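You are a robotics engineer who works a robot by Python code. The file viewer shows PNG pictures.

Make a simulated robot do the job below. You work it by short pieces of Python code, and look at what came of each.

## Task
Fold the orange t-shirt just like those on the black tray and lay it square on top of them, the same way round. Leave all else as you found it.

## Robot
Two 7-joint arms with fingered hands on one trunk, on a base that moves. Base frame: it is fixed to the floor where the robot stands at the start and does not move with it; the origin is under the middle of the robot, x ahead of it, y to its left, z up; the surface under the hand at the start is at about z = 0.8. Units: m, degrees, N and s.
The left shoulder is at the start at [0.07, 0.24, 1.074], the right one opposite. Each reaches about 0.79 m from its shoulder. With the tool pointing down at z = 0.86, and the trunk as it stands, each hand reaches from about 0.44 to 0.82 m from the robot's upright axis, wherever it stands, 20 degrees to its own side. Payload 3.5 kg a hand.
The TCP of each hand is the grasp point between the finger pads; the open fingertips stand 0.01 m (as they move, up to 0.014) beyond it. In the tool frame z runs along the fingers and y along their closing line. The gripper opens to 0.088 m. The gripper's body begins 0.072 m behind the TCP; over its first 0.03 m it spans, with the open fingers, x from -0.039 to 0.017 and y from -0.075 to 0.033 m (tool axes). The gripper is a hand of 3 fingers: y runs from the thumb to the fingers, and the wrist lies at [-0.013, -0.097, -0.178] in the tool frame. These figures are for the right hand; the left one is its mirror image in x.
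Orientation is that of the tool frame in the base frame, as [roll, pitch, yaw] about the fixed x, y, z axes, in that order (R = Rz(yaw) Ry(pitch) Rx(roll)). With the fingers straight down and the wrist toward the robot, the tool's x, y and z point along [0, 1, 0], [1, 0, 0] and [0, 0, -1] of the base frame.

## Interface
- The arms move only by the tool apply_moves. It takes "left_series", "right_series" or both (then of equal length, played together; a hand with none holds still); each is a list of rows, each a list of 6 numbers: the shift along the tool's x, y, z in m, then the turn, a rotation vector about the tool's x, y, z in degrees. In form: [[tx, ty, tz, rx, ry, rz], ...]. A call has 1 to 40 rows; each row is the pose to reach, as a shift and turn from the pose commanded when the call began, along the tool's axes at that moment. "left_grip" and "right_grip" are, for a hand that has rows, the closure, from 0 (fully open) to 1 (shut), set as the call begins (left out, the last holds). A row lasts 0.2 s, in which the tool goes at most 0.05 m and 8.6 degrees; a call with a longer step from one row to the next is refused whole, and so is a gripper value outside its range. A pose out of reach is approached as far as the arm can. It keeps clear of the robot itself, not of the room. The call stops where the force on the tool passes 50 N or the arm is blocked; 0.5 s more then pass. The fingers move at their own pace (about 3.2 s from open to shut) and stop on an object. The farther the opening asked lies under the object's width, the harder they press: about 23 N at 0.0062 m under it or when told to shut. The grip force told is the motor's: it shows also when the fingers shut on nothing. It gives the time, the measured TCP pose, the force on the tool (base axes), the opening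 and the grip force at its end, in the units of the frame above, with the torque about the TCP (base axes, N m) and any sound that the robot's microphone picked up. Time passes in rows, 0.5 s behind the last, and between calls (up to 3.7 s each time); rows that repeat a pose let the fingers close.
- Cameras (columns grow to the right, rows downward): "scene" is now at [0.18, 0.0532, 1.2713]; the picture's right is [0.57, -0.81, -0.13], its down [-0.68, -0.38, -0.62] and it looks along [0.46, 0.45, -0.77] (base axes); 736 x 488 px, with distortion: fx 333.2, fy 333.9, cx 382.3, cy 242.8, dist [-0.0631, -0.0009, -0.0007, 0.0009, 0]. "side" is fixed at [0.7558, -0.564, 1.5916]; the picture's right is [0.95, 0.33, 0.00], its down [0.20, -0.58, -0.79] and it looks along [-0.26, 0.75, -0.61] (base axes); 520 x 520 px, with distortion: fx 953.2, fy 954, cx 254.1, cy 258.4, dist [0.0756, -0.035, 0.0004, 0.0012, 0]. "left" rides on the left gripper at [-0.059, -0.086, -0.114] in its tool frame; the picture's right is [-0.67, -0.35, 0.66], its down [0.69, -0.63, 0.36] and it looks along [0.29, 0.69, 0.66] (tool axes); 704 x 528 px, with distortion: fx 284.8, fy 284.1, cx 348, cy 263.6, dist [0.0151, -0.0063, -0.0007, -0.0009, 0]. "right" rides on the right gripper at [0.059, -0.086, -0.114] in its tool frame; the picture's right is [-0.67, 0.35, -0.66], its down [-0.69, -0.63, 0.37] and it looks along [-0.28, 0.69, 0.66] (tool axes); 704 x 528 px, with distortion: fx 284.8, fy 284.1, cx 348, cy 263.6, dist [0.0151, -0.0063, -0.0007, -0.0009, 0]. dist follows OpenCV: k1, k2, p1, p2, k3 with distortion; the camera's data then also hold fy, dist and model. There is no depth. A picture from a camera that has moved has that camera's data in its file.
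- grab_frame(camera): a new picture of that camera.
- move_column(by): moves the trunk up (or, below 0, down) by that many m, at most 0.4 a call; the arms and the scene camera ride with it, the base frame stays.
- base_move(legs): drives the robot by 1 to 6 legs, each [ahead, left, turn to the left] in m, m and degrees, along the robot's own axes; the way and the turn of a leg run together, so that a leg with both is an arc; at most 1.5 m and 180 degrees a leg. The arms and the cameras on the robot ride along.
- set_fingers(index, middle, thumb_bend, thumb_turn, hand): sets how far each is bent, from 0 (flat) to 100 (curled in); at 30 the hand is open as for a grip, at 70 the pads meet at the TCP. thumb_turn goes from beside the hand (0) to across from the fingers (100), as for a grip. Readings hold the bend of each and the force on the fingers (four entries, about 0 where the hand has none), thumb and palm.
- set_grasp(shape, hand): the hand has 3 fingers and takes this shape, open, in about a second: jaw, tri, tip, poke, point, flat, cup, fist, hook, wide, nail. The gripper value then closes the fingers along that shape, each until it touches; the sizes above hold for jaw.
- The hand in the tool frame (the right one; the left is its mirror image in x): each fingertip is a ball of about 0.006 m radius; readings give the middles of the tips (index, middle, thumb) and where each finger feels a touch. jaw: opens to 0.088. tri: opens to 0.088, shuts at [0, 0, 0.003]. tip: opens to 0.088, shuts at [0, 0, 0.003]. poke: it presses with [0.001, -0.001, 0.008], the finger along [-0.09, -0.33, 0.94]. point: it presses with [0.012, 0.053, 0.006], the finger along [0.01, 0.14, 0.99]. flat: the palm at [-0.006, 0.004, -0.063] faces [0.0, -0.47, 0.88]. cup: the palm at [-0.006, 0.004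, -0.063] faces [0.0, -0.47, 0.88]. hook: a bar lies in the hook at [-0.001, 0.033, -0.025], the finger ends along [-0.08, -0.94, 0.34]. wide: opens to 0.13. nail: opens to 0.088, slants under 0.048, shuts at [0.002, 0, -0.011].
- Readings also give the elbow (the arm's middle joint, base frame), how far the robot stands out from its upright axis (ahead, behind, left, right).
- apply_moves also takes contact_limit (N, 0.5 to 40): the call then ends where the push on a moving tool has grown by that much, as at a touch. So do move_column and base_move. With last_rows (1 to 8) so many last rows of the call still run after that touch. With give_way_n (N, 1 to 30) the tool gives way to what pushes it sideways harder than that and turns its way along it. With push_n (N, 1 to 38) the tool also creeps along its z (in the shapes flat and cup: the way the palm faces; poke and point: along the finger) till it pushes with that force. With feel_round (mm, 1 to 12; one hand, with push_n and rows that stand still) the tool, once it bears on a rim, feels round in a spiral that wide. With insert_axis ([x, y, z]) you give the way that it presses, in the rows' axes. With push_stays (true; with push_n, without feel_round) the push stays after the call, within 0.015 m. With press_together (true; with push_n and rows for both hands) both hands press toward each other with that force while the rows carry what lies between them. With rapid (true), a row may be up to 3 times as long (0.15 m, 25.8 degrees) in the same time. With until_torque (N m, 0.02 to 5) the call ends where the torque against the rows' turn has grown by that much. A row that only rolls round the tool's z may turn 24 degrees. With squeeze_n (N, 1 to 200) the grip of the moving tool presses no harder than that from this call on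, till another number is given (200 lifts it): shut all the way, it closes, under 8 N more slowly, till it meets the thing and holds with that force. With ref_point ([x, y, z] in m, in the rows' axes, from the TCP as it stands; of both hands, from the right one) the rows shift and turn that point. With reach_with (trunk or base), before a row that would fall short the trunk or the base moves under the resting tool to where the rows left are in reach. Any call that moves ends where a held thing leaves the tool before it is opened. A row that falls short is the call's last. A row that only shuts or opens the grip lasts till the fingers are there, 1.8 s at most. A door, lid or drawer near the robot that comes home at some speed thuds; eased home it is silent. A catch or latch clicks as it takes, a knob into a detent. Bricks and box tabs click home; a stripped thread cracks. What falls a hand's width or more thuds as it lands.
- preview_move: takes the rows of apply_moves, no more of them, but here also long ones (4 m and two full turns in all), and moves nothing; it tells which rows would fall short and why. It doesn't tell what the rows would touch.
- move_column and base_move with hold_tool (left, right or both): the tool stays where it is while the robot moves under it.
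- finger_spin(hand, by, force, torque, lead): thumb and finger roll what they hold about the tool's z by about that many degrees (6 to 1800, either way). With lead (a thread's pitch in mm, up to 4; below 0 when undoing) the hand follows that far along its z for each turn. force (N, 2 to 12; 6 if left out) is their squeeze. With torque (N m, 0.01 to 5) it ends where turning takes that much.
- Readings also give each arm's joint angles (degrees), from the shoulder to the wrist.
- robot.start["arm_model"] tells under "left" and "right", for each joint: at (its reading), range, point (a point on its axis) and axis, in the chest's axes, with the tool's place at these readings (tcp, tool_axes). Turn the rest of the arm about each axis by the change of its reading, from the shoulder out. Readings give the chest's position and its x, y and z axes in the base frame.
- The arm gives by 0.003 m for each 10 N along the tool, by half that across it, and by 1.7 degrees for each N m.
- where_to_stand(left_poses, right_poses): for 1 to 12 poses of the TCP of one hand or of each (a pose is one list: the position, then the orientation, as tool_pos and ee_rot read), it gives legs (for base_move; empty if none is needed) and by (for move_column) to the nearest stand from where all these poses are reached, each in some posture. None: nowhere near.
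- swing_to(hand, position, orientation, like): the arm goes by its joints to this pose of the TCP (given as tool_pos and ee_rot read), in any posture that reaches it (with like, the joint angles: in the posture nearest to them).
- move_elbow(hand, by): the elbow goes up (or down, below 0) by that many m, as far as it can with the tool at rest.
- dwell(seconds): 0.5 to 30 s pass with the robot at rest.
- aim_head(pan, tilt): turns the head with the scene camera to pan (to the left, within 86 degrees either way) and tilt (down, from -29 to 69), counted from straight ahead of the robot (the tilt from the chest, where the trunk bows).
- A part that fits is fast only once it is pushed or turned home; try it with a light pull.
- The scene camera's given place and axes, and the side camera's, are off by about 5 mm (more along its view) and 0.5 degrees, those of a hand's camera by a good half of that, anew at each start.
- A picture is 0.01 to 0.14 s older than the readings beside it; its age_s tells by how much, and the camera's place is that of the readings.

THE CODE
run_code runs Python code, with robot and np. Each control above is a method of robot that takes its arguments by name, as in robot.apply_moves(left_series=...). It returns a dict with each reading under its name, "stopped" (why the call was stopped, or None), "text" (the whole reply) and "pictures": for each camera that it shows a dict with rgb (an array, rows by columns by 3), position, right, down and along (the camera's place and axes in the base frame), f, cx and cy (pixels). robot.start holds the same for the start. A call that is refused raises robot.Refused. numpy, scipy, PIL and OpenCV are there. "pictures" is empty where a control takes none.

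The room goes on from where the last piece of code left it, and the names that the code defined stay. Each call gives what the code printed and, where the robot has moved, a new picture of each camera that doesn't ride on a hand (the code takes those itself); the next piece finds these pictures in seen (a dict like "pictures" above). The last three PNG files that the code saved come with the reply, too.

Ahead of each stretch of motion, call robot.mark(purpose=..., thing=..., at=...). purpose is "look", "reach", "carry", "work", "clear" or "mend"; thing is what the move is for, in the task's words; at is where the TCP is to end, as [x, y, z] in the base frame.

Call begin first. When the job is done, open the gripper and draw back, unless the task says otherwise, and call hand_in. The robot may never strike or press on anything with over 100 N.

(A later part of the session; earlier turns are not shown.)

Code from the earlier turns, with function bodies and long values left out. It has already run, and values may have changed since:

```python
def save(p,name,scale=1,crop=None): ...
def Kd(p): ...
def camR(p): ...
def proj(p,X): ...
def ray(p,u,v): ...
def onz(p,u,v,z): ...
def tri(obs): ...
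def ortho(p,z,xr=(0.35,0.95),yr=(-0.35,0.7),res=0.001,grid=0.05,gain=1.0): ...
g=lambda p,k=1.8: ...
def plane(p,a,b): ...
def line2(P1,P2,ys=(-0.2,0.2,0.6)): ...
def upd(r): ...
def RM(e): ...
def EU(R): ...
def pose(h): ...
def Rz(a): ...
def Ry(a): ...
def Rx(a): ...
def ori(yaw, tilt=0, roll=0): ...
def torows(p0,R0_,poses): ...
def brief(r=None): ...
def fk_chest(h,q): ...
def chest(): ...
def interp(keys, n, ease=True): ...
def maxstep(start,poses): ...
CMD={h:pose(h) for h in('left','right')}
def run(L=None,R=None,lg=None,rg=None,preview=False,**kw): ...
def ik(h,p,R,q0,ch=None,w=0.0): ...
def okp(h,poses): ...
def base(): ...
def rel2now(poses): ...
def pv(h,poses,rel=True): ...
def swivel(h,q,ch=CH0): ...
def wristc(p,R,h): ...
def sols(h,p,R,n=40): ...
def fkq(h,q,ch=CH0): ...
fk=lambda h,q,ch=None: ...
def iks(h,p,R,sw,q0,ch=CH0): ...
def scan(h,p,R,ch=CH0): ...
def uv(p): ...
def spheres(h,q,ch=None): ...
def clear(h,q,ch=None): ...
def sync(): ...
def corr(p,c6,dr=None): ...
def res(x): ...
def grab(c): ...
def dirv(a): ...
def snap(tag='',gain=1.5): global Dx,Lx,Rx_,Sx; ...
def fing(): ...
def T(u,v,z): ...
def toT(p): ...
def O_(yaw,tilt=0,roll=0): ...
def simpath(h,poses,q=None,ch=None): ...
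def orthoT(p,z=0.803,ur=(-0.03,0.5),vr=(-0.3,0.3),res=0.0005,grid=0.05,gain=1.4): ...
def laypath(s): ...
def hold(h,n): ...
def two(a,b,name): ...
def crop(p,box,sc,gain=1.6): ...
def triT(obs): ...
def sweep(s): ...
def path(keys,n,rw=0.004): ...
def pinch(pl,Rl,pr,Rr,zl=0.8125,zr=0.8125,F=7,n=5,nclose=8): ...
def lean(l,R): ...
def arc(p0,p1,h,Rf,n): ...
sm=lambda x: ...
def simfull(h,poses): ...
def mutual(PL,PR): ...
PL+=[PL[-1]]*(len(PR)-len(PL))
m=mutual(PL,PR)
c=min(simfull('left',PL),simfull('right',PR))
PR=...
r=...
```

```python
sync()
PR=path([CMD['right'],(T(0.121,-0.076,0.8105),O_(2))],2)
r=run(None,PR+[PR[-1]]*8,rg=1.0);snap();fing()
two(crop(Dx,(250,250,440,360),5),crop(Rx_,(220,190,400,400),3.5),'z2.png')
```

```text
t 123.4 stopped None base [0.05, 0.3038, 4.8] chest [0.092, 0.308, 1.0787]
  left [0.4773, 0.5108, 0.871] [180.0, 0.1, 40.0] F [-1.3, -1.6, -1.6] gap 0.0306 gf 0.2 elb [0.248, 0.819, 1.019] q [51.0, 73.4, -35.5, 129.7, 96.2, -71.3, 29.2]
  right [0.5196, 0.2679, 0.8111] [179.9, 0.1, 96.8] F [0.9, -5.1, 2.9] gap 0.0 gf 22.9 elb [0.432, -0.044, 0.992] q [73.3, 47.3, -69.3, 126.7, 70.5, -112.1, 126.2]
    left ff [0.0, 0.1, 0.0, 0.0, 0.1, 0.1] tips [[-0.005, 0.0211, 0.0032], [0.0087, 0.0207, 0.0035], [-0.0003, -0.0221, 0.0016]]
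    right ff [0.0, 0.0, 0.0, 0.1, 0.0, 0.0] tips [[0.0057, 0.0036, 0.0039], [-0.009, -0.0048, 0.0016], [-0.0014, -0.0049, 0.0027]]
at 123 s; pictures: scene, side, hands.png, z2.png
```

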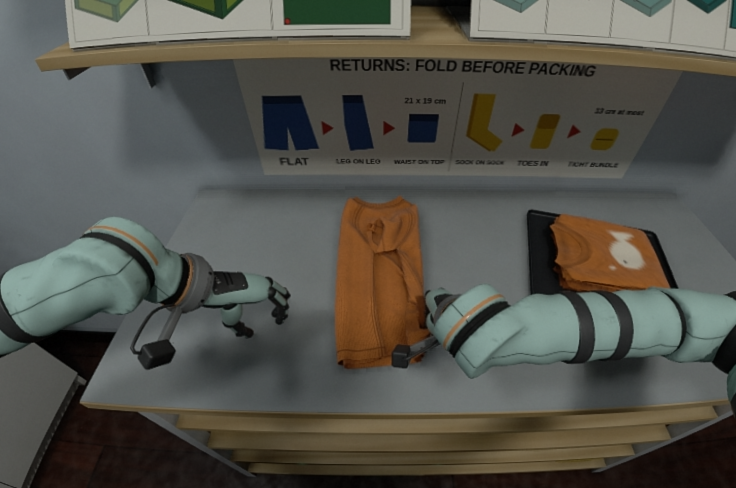

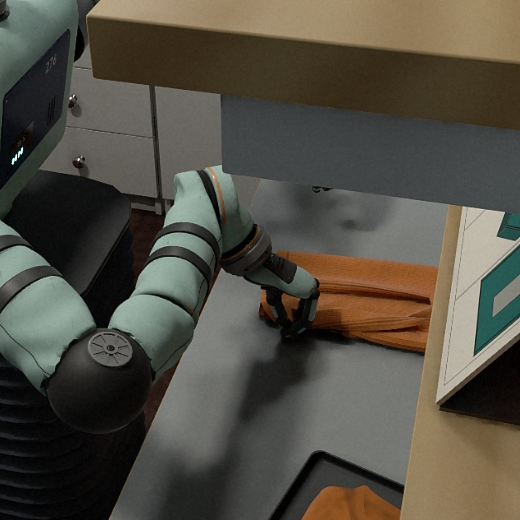

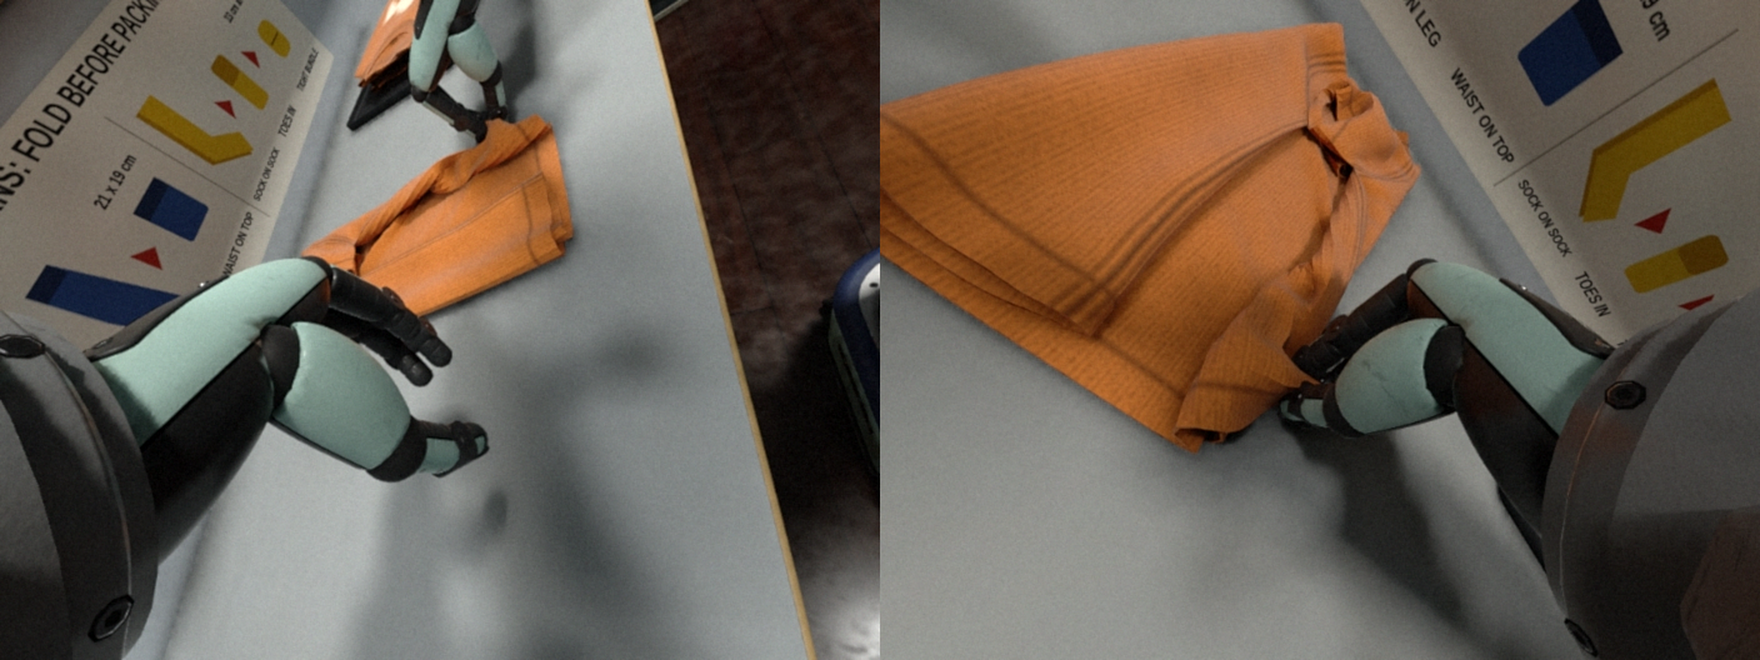

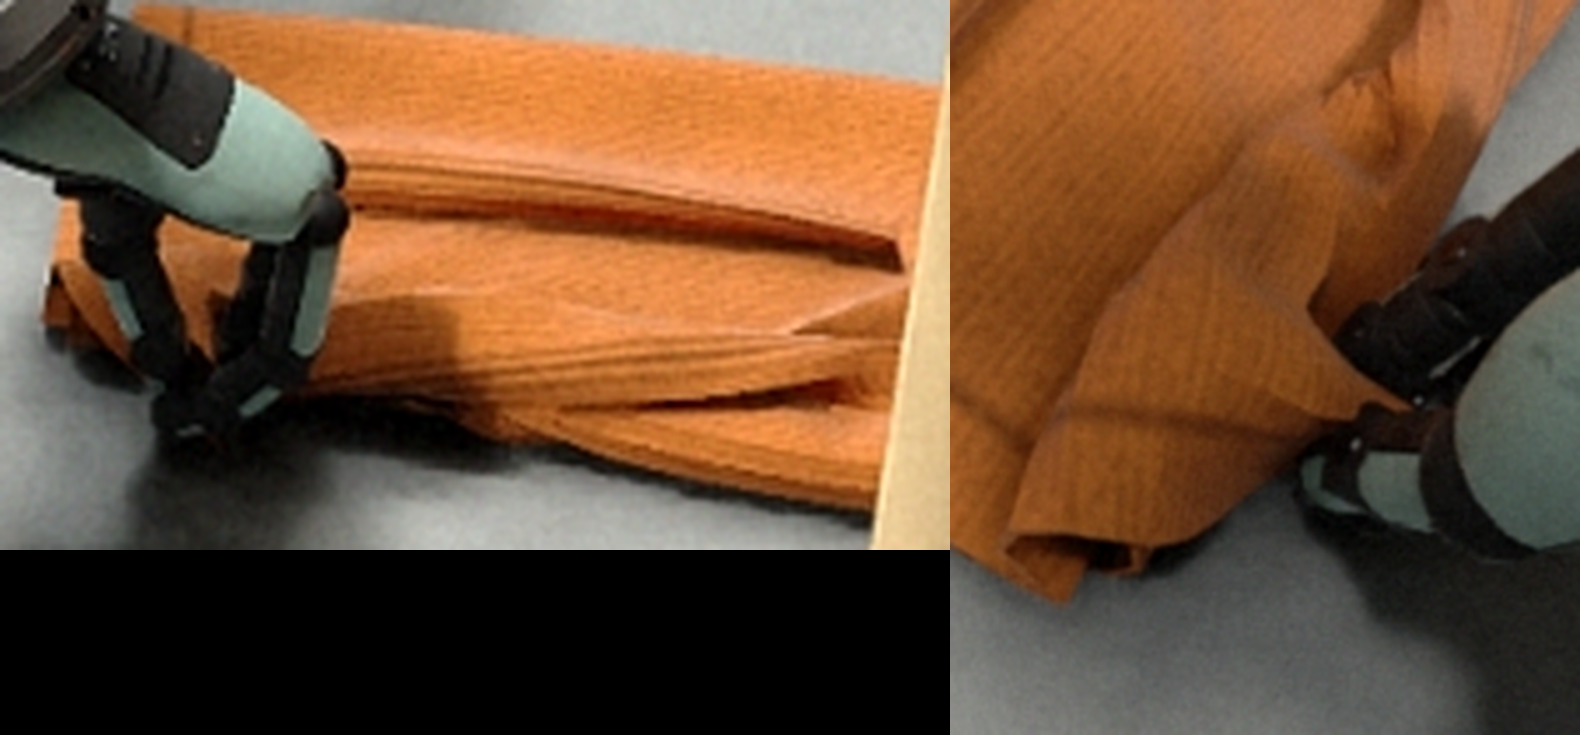

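```python
sync()
robot.mark(purpose='mend',thing='orange t-shirt: lay the right hem corner in',at=list(map(float,T(0.108,-0.022,0.826))))
for ro,yw in((-30,20),(-22,20),(-15,20)):
    K=[CMD['right'],(T(0.124,-0.08,0.84),O_(8,0,ro*0.2)),(T(0.124,-0.066,0.868),O_(14,0,ro*0.5)),(T(0.115,-0.04,0.858),O_(yw,0,ro*0.85)),(T(0.108,-0.024,0.828),O_(yw,0,ro))]
    t=pv('right',K[1:],rel=False);print(ro,t)
    if 'every row' in t: break
PR=path(K[:3],10,rw=0.001);simfull('right',K[1:])
r=run(None,PR);snap();fing()
two(crop(Dx,(230,220,440,370),4.5),crop(Sx,(340,250,475,375),6),'z2.png')
```

```text
-30 every row is in reach
right shelf 0.179 table 0.043 err 0.0 [  92.   28.  -85.  117.   88. -136.  127.]
t 125.8 stopped None base [0.05, 0.3038, 4.8] chest [0.0922, 0.3082, 1.0787]
  left [0.4773, 0.511, 0.8709] [180.0, 0.1, 40.0] F [-1.4, -1.7, -1.6] gap 0.0306 gf 0.1 elb [0.248, 0.819, 1.019] q [51.0, 73.5, -35.5, 129.8, 96.2, -71.3, 29.3]
  right [0.5214, 0.2778, 0.8678] [180.0, 14.9, 109.0] F [2.2, -3.4, -1.6] gap 0.0 gf 22.8 elb [0.458, -0.007, 1.047] q [86.8, 44.2, -71.6, 126.1, 86.1, -123.4, 119.7]
    left ff [0.0, 0.1, 0.0, 0.0, 0.0, 0.1] tips [[-0.005, 0.0211, 0.0032], [0.0087, 0.0207, 0.0035], [-0.0003, -0.0221, 0.0016]]
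    right ff [0.0, 0.1, 0.0, 0.1, 0.0, 0.1] tips [[0.0057, 0.0036, 0.0039], [-0.009, -0.0048, 0.0016], [-0.0008, -0.0046, 0.003]]
at 126 s; pictures: scene, side, hands.png, z2.png
```

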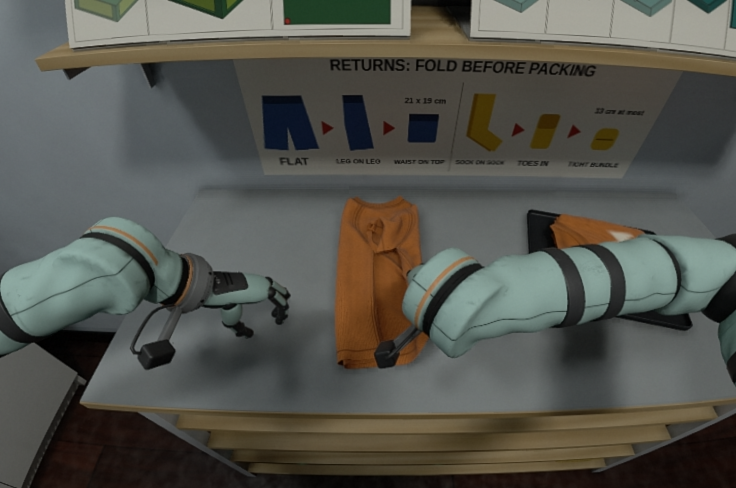

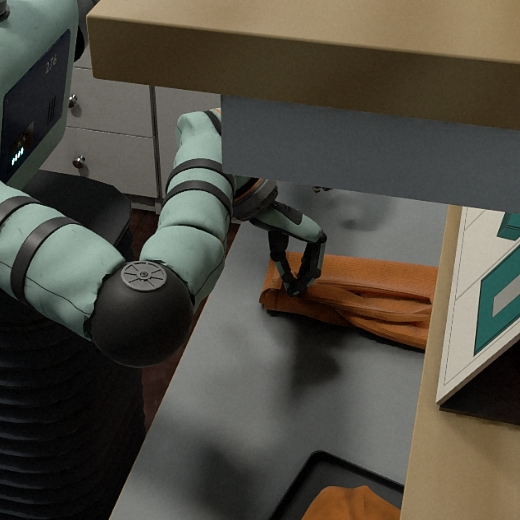

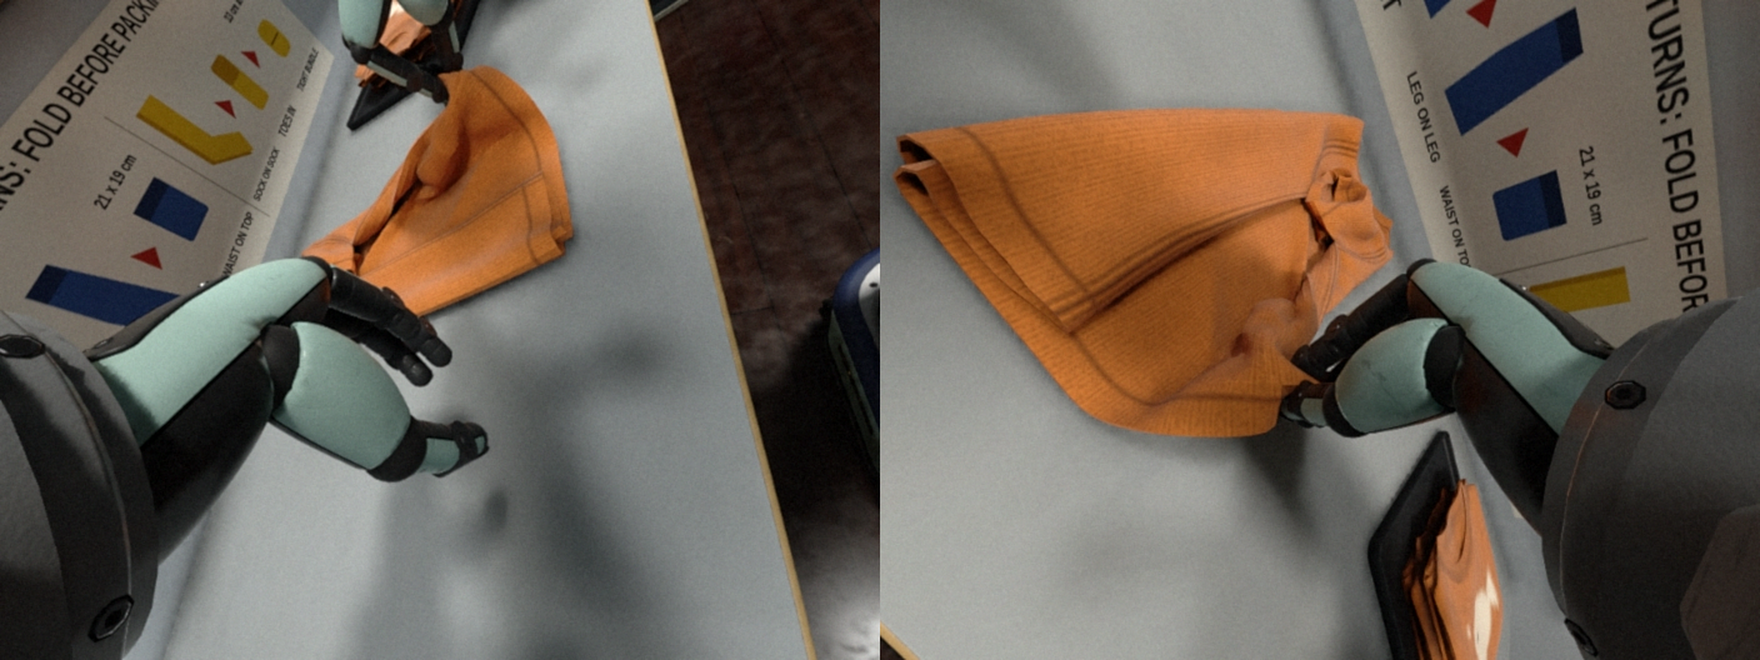

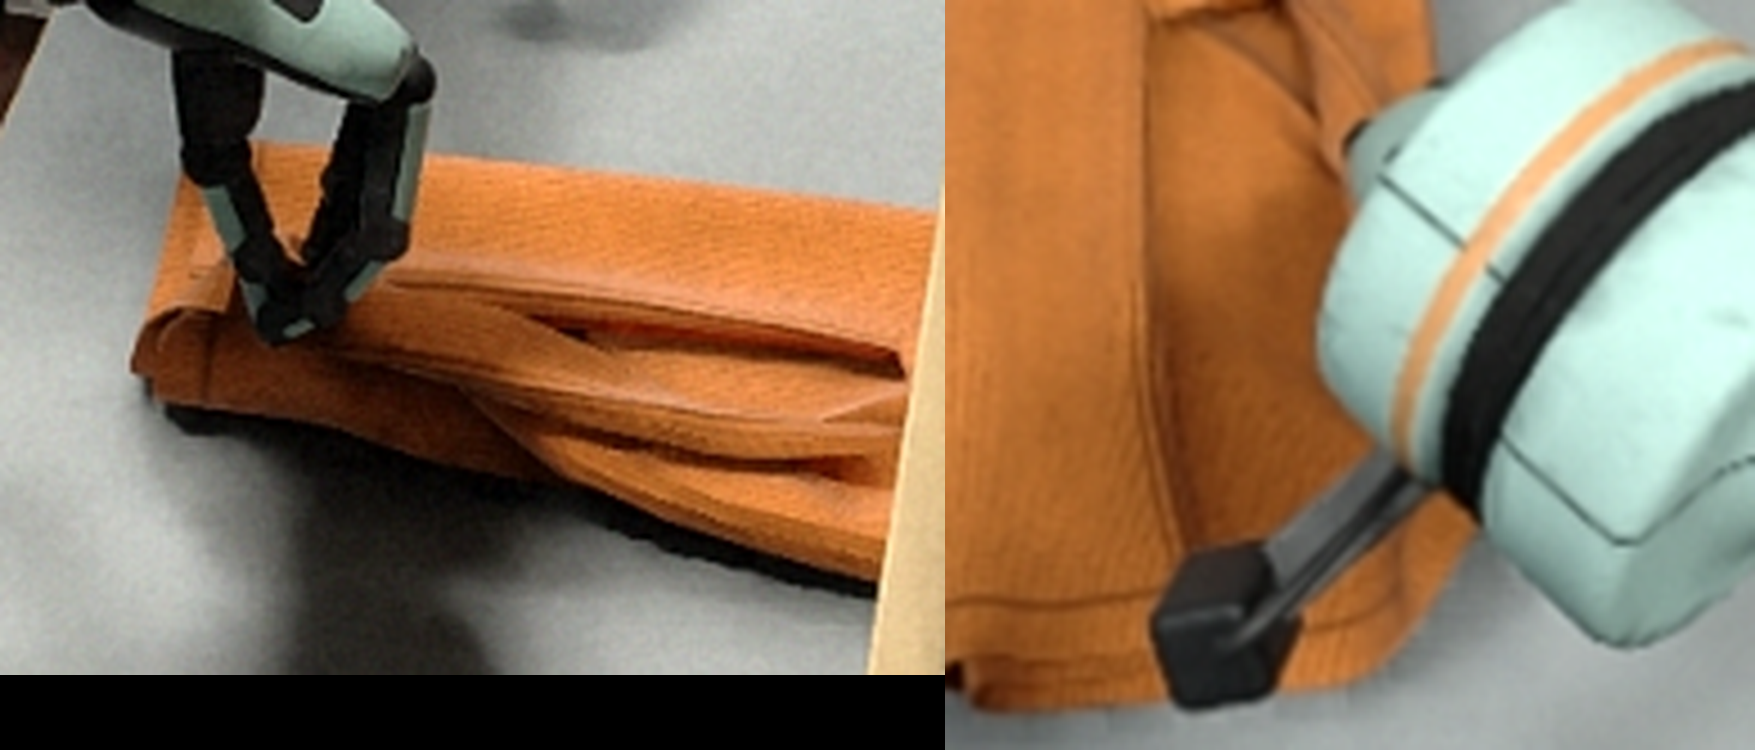

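```python
sync()
for ro,yw in((-50,15),(-44,15),(-44,25),(-38,20),(-32,20)):
    K=[CMD['right'],(T(0.118,-0.046,0.866),O_(yw,0,(ro-15)/2-5)),(T(0.110,-0.030,0.852),O_(yw,0,ro*0.95)),(T(0.106,-0.030,0.836),O_(yw,0,ro))]
    PR=path(K,12,rw=0.001)
    t=pv('right',PR,rel=False);print(ro,t)
    if 'every row' in t: break
simfull('right',PR);m=mutual([CMD['left']]*len(PR),PR)
if m>0.015:
    r=run(None,PR);snap();fing()
    two(crop(Dx,(230,220,440,370),4.5),crop(Sx,(320,250,455,375),6),'z2.png')
```

```text
-50 every row is in reach
right shelf 0.157 table 0.035 err 0.0 [ 108.   15. -102.  107.  111. -146.  142.]
mutual 0.05
t 129.0 stopped None base [0.05, 0.3038, 4.8] chest [0.0917, 0.3089, 1.0796]
  left [0.4773, 0.5113, 0.8709] [180.0, 0.1, 40.0] F [-1.3, -1.0, -1.1] gap 0.0306 gf 0.0 elb [0.248, 0.819, 1.02] q [50.9, 73.3, -35.7, 129.7, 96.0, -71.3, 29.3]
  right [0.501, 0.3124, 0.8358] [179.7, 50.0, 109.8] F [0.5, -4.8, 3.4] gap 0.0 gf 23.0 elb [0.457, 0.175, 1.117] q [112.1, 14.9, -104.8, 107.7, 109.7, -139.3, 140.0]
    left ff [0.0, 0.1, 0.0, 0.0, 0.0, 0.1] tips [[-0.005, 0.0211, 0.0032], [0.0087, 0.0207, 0.0035], [-0.0003, -0.0221, 0.0016]]
    right ff [0.1, 0.0, 0.0, 0.0, 0.0, 0.1] tips [[0.0057, 0.0036, 0.0039], [-0.009, -0.0048, 0.0016], [-0.0008, -0.0046, 0.003]]
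at 129 s; pictures: scene, side, hands.png, z2.png
```

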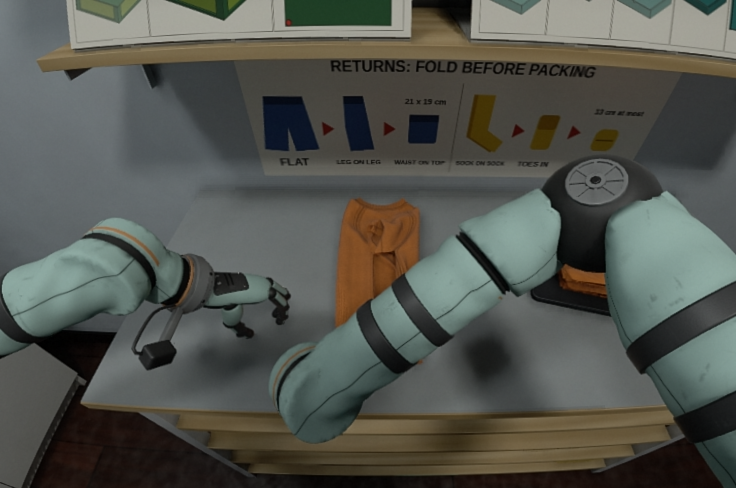

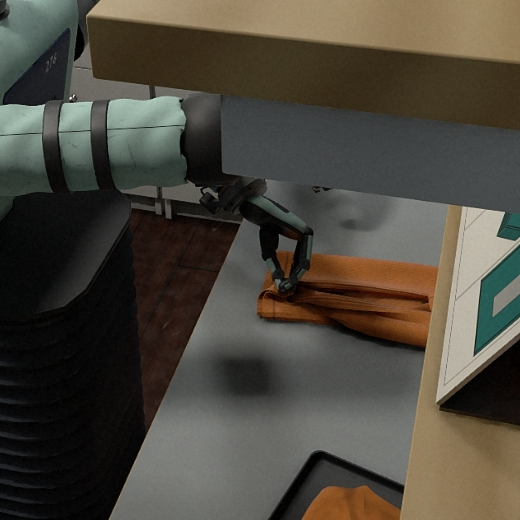

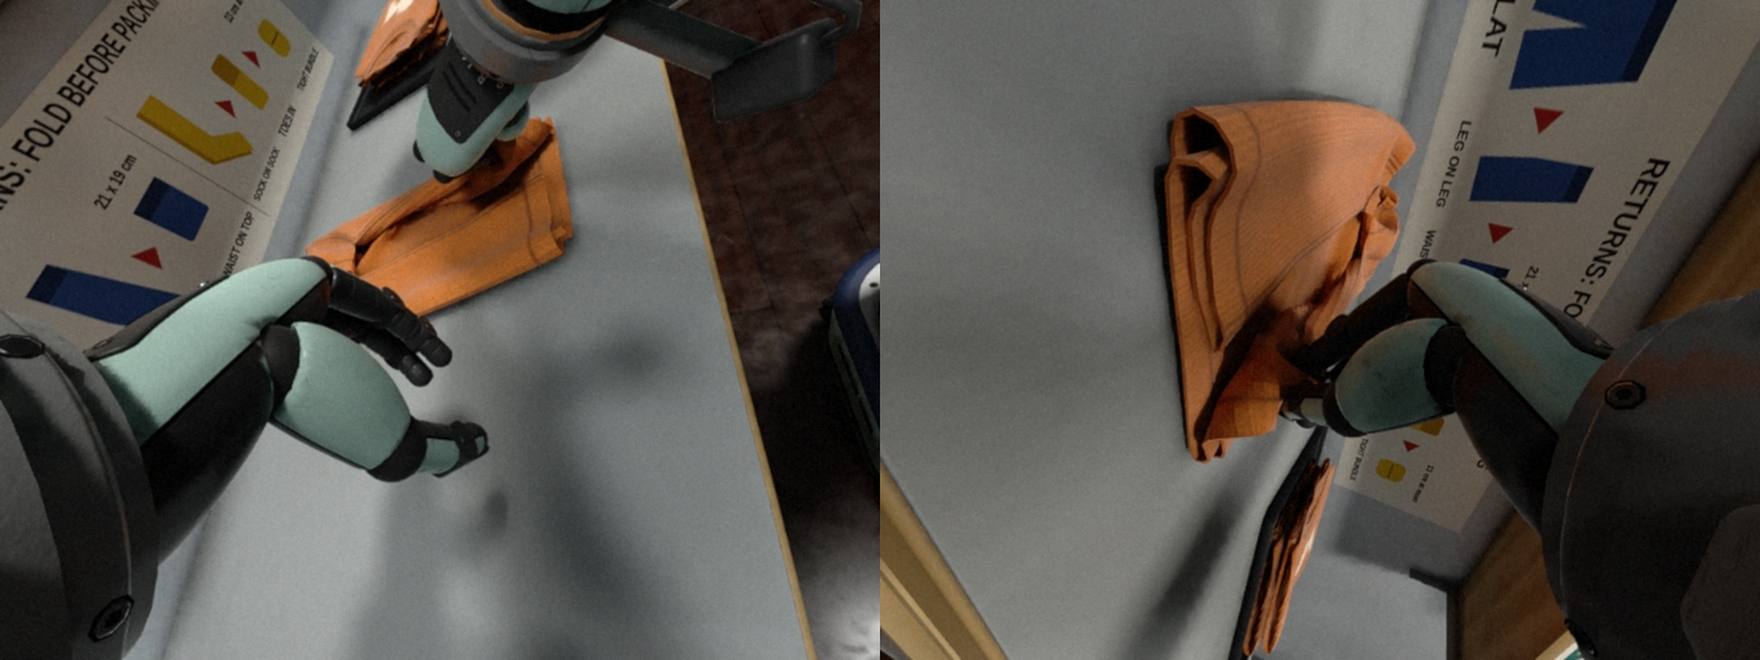

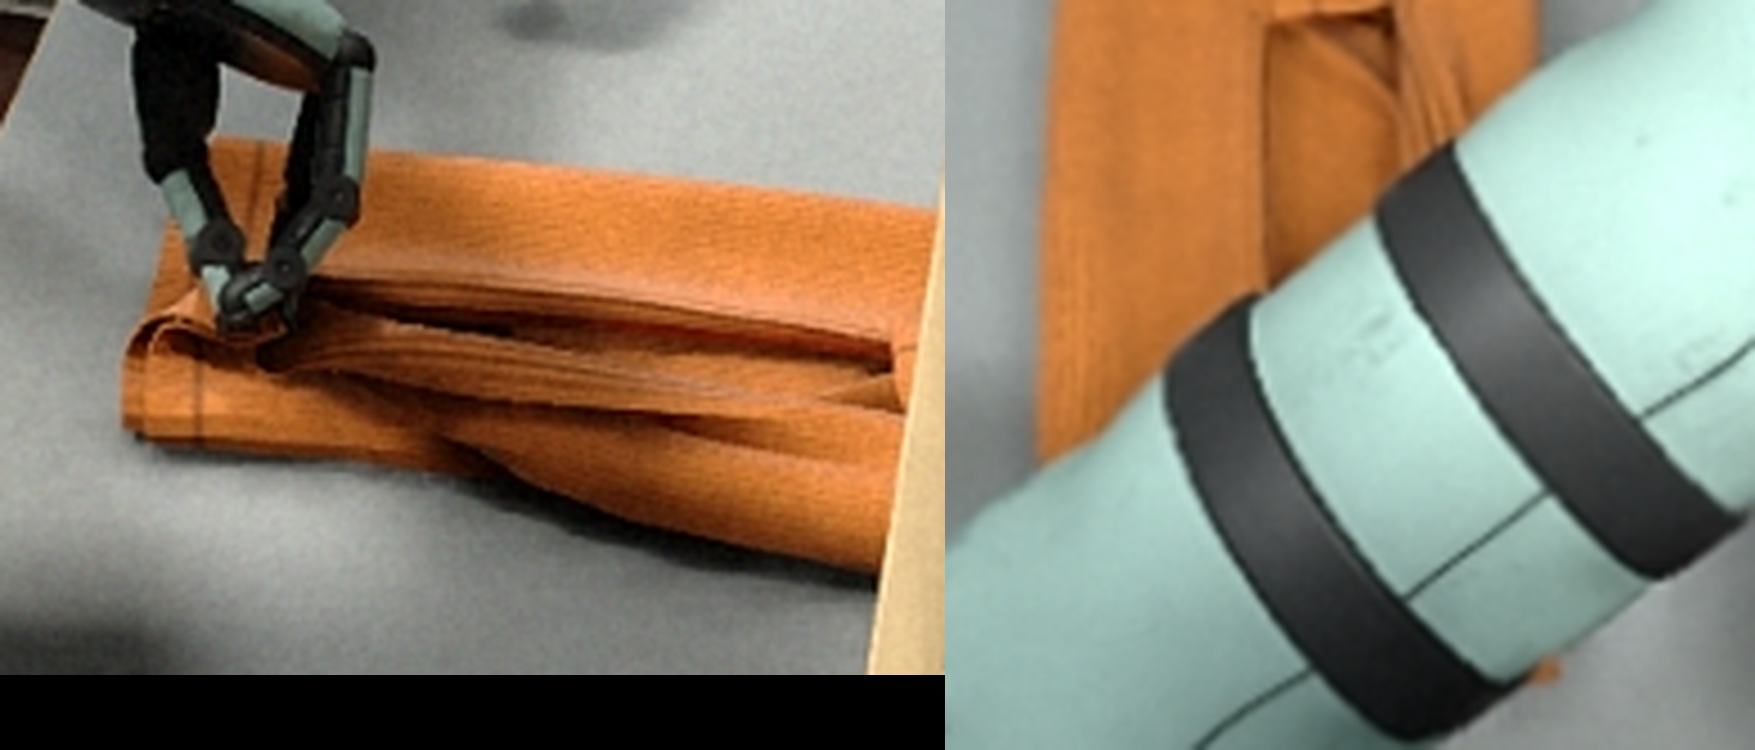

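```python
two(orthoT(Dx,0.803,(0.03,0.33),(-0.13,0.13),0.0003,0.02),crop(Rx_,(200,60,440,400),2.9),'o.png')
```

```text
at 129 s; pictures: o.png
```

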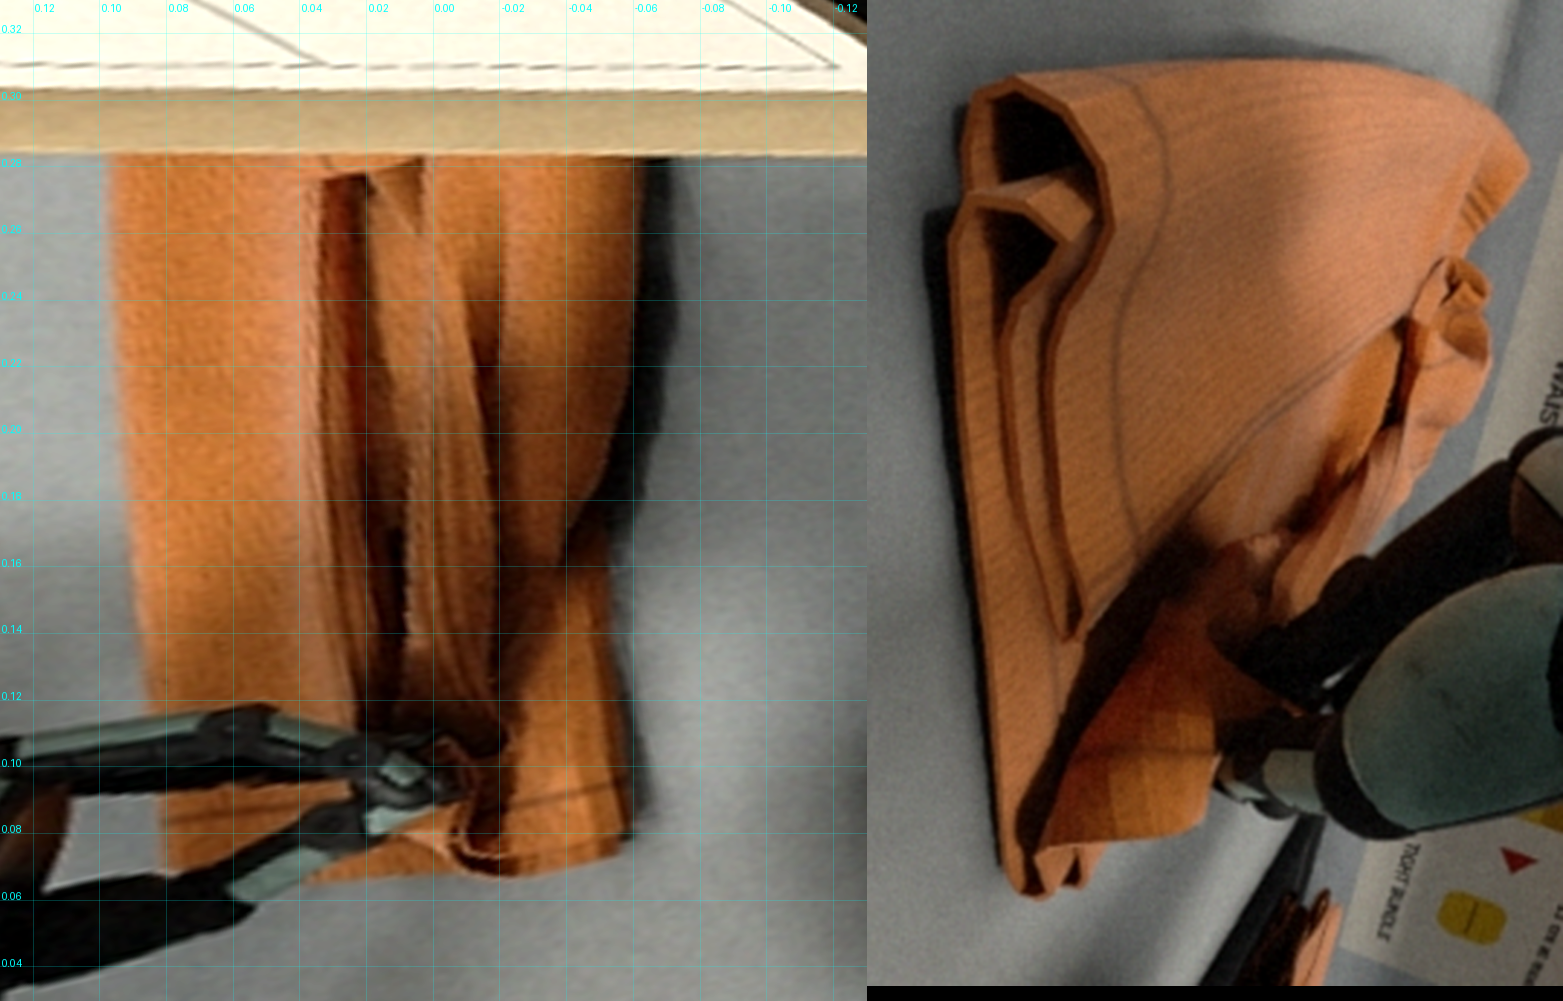

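```python
sync()
robot.mark(purpose='clear',thing='orange t-shirt, right hem corner',at=list(map(float,T(0.105,0.02,0.85))))
PR=path([CMD['right'],(T(0.106,-0.040,0.836),O_(15,0,-44))],5)
r=run(None,PR,rg=0.74);snap()
two(crop(Dx,(230,220,440,370),4.5),crop(Rx_,(200,160,440,400),3),'z2.png')
```

```text
t 130.3 stopped None base [0.05, 0.3038, 4.8] chest [0.0918, 0.3086, 1.0796]
  left [0.4773, 0.5111, 0.8709] [180.0, 0.1, 40.0] F [-1.4, -1.1, -1.1] gap 0.0306 gf 0.0 elb [0.248, 0.819, 1.02] q [50.9, 73.3, -35.6, 129.6, 96.0, -71.3, 29.2]
  right [0.5017, 0.3021, 0.8357] [-179.3, 44.2, 110.2] F [-1.7, -2.3, 0.5] gap 0.0246 gf 0.0 elb [0.465, 0.144, 1.114] q [109.6, 20.6, -101.8, 112.2, 105.1, -136.2, 138.6]
at 130 s; pictures: scene, side, hands.png, z2.png
```

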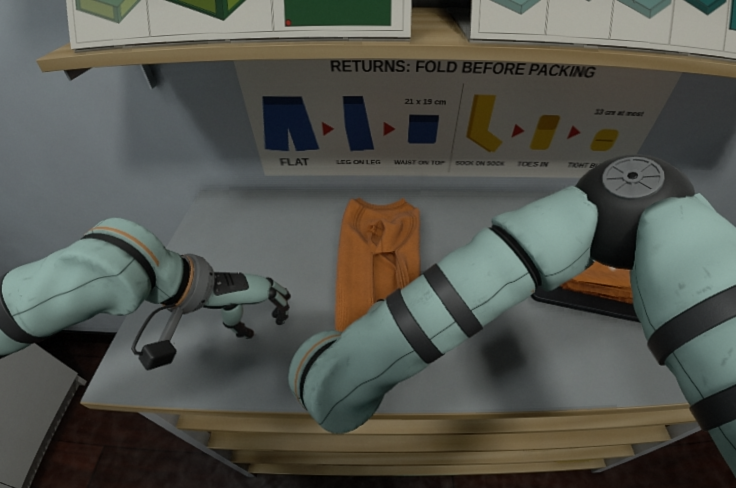

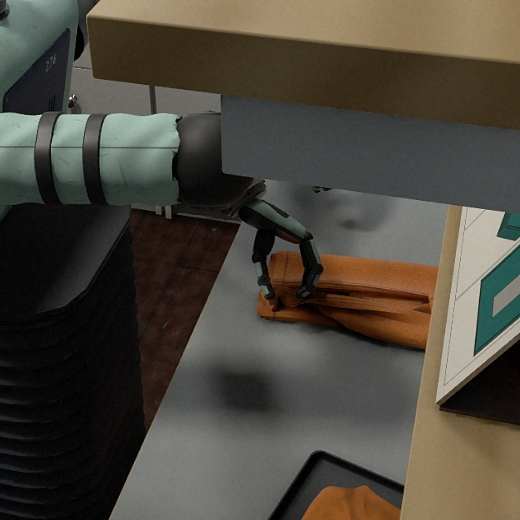

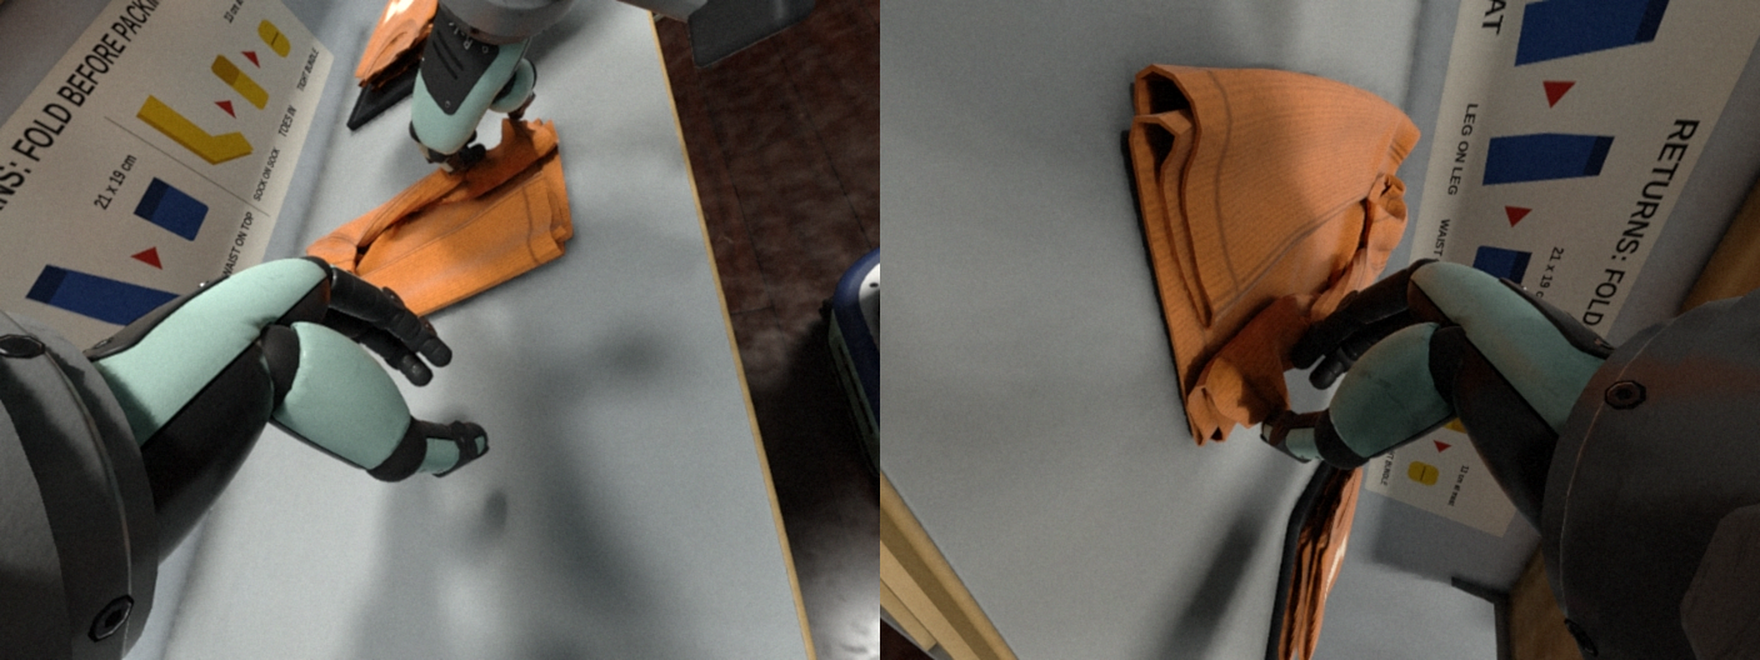

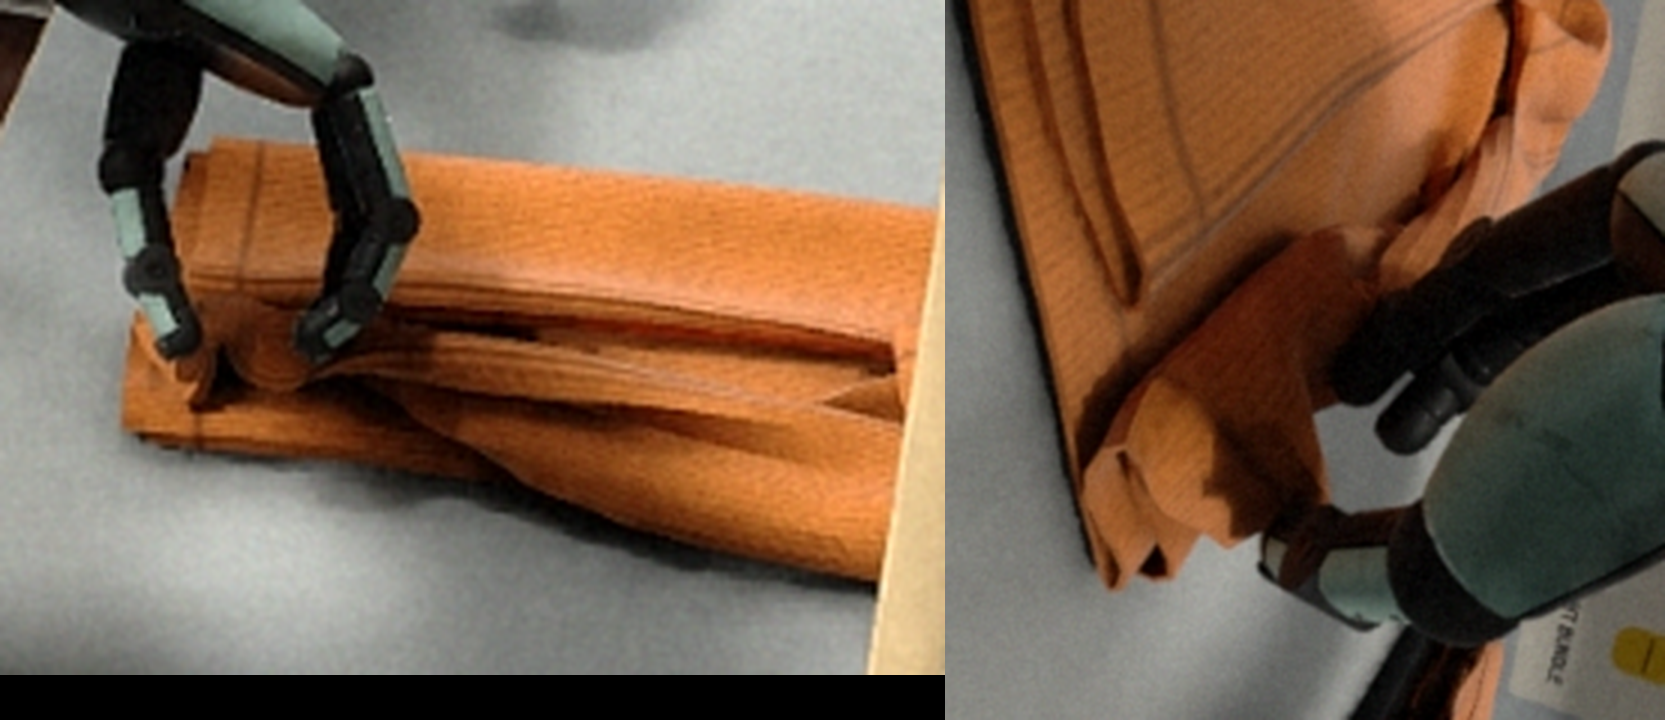

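```python
sync()
robot.mark(purpose='mend',thing='orange t-shirt: brush the right hem corner flat',at=list(map(float,T(0.108,0.03,0.823))))
PR=path([CMD['right'],(T(0.107,-0.066,0.839),O_(15,0,-18)),(T(0.108,-0.076,0.828),O_(12,0,2)),(T(0.108,-0.066,0.8215),O_(12,0,8))],10,rw=0.001)
PR+=path([PR[-1],(T(0.108,-0.02,0.821),O_(12,0,8)),(T(0.108,0.028,0.8225),O_(14,0,6))],12)
print(maxstep(CMD['right'],PR));simfull('right',PR);m=mutual([CMD['left']]*len(PR),PR)
r=run(None,PR,preview=True)
if m>0.012 and 'every row' in r['text']:
    r=run(None,PR);snap()
    two(crop(Dx,(230,220,440,370),4.5),crop(Lx,(260,60,500,260),3.4),'z2.png')
```

```text
(np.float64(0.010335813992384984), np.float64(7.970546717341504))
right shelf 0.156 table 0.041 err 0.0 [ 87.  37. -80. 119.  67. -94. 122.]
mutual 0.067
every row is in reach
right fingertips at the last pose, as now bent (base frame): [[0.513, 0.381, 0.821], [0.518, 0.368, 0.819], [0.481, 0.364, 0.821]]
t 135.2 stopped None base [0.05, 0.3038, 4.8] chest [0.0925, 0.3084, 1.0779]
  left [0.4773, 0.5111, 0.8709] [180.0, 0.1, 40.0] F [-1.1, -1.3, -1.2] gap 0.0306 gf 0.0 elb [0.248, 0.819, 1.019] q [51.1, 73.6, -35.4, 129.9, 96.3, -71.4, 29.3]
  right [0.4973, 0.3701, 0.8232] [179.9, -6.4, 108.8] F [1.2, -4.5, -0.2] gap 0.0246 gf 0.0 elb [0.461, 0.024, 1.017] q [84.4, 36.9, -76.4, 120.3, 67.8, -97.7, 122.0]
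at 135 s; pictures: scene, side, hands.png, z2.png
```

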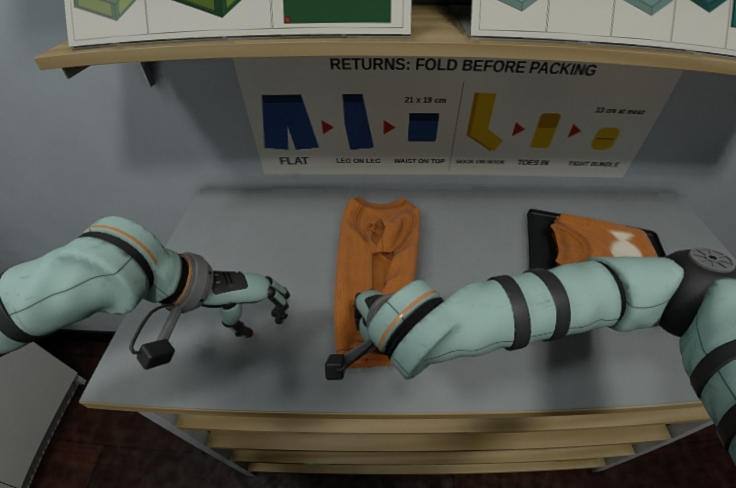

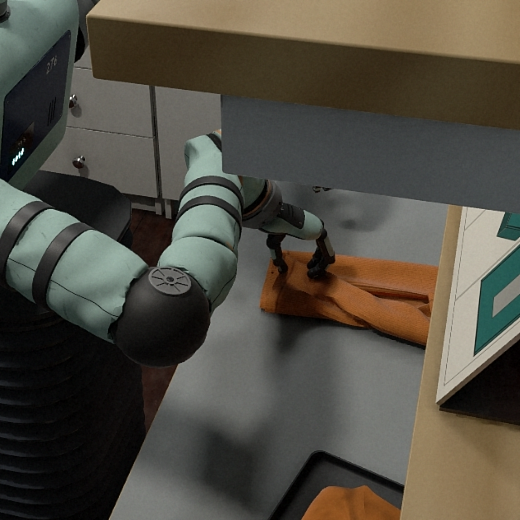

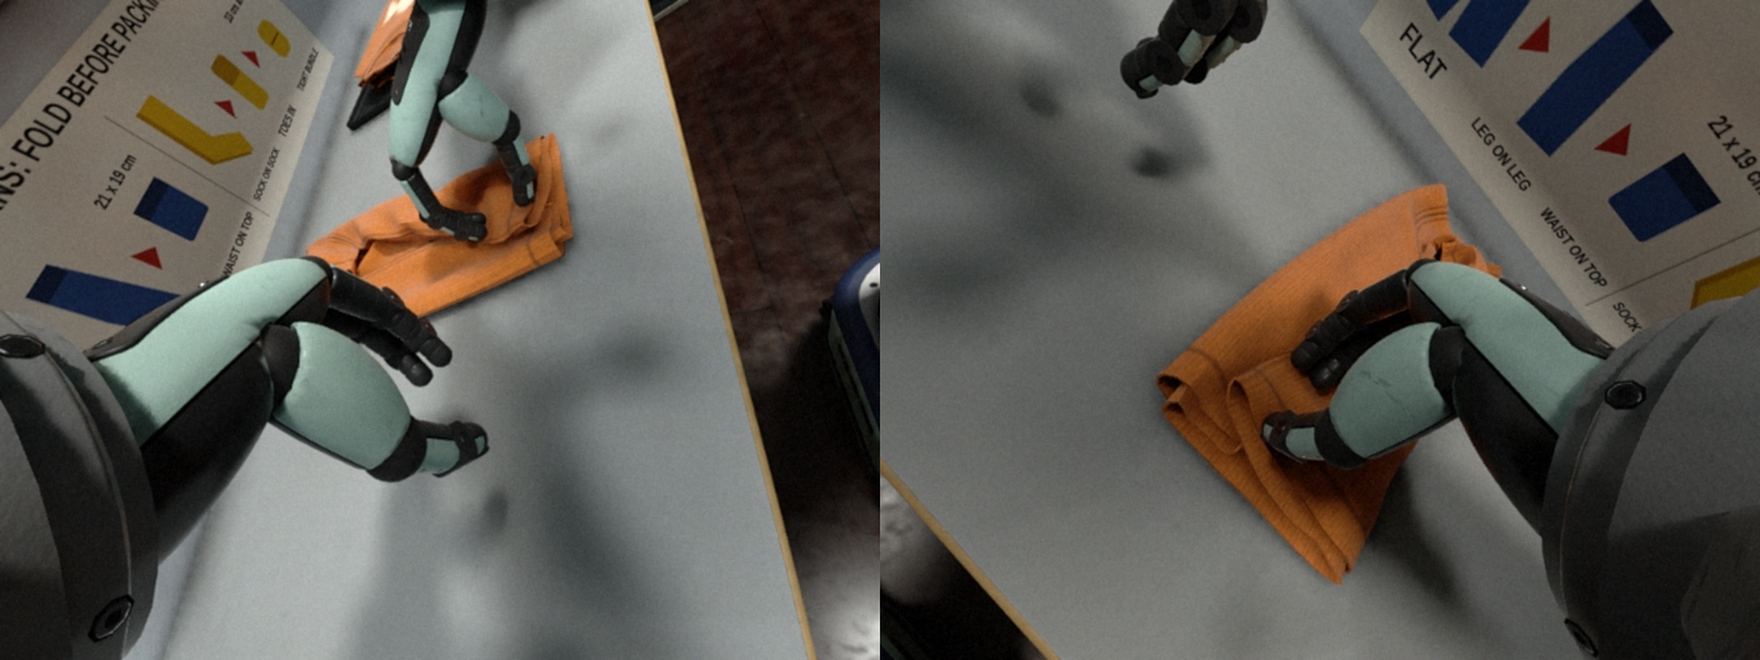

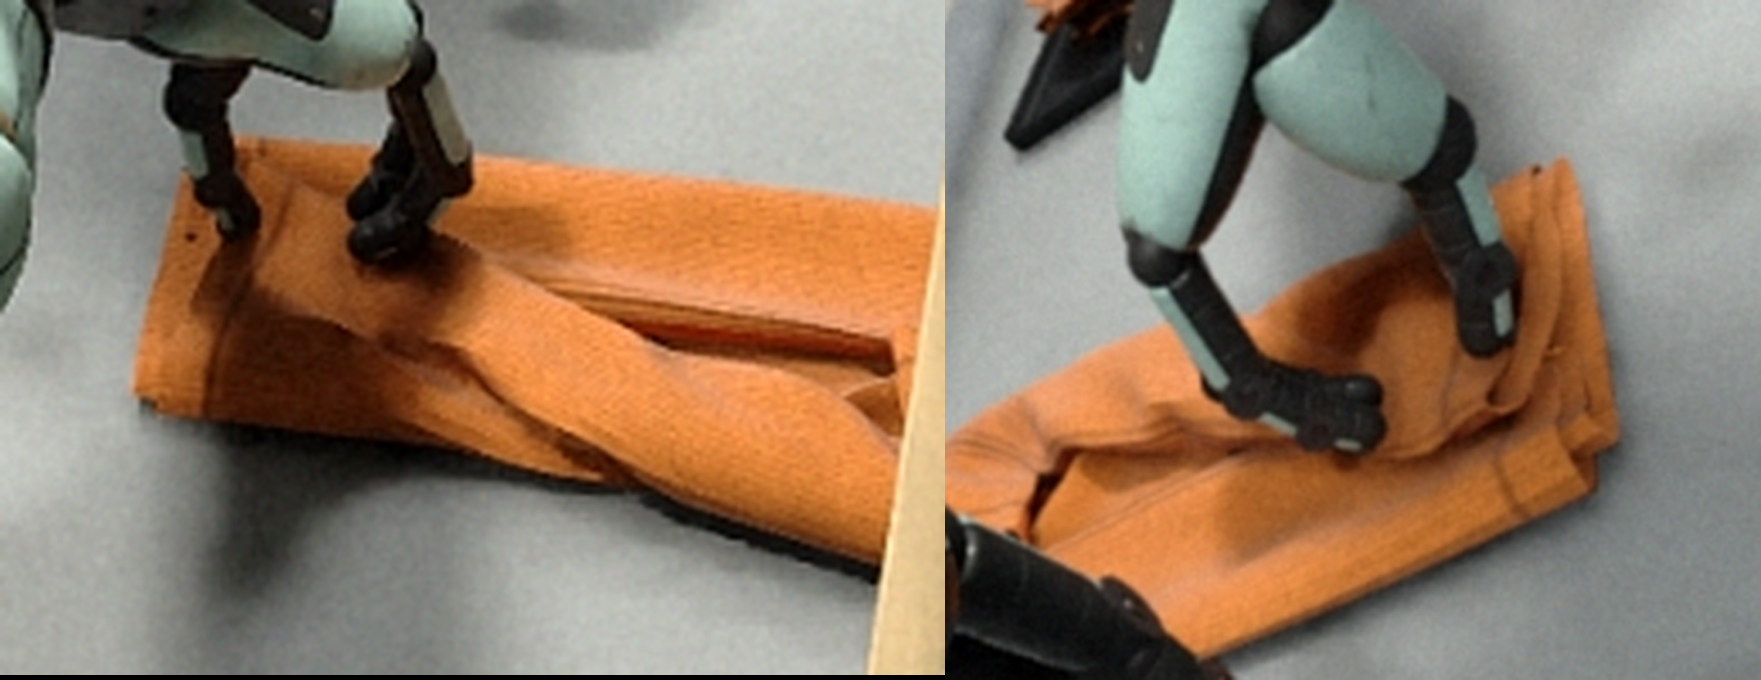

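```python
two(orthoT(Dx,0.803,(0.03,0.33),(-0.13,0.13),0.0003,0.02),orthoT(Rx_,0.808,(0.03,0.33),(-0.13,0.13),0.0003,0.02),'o.png')
```

```text
at 135 s; pictures: o.png
```

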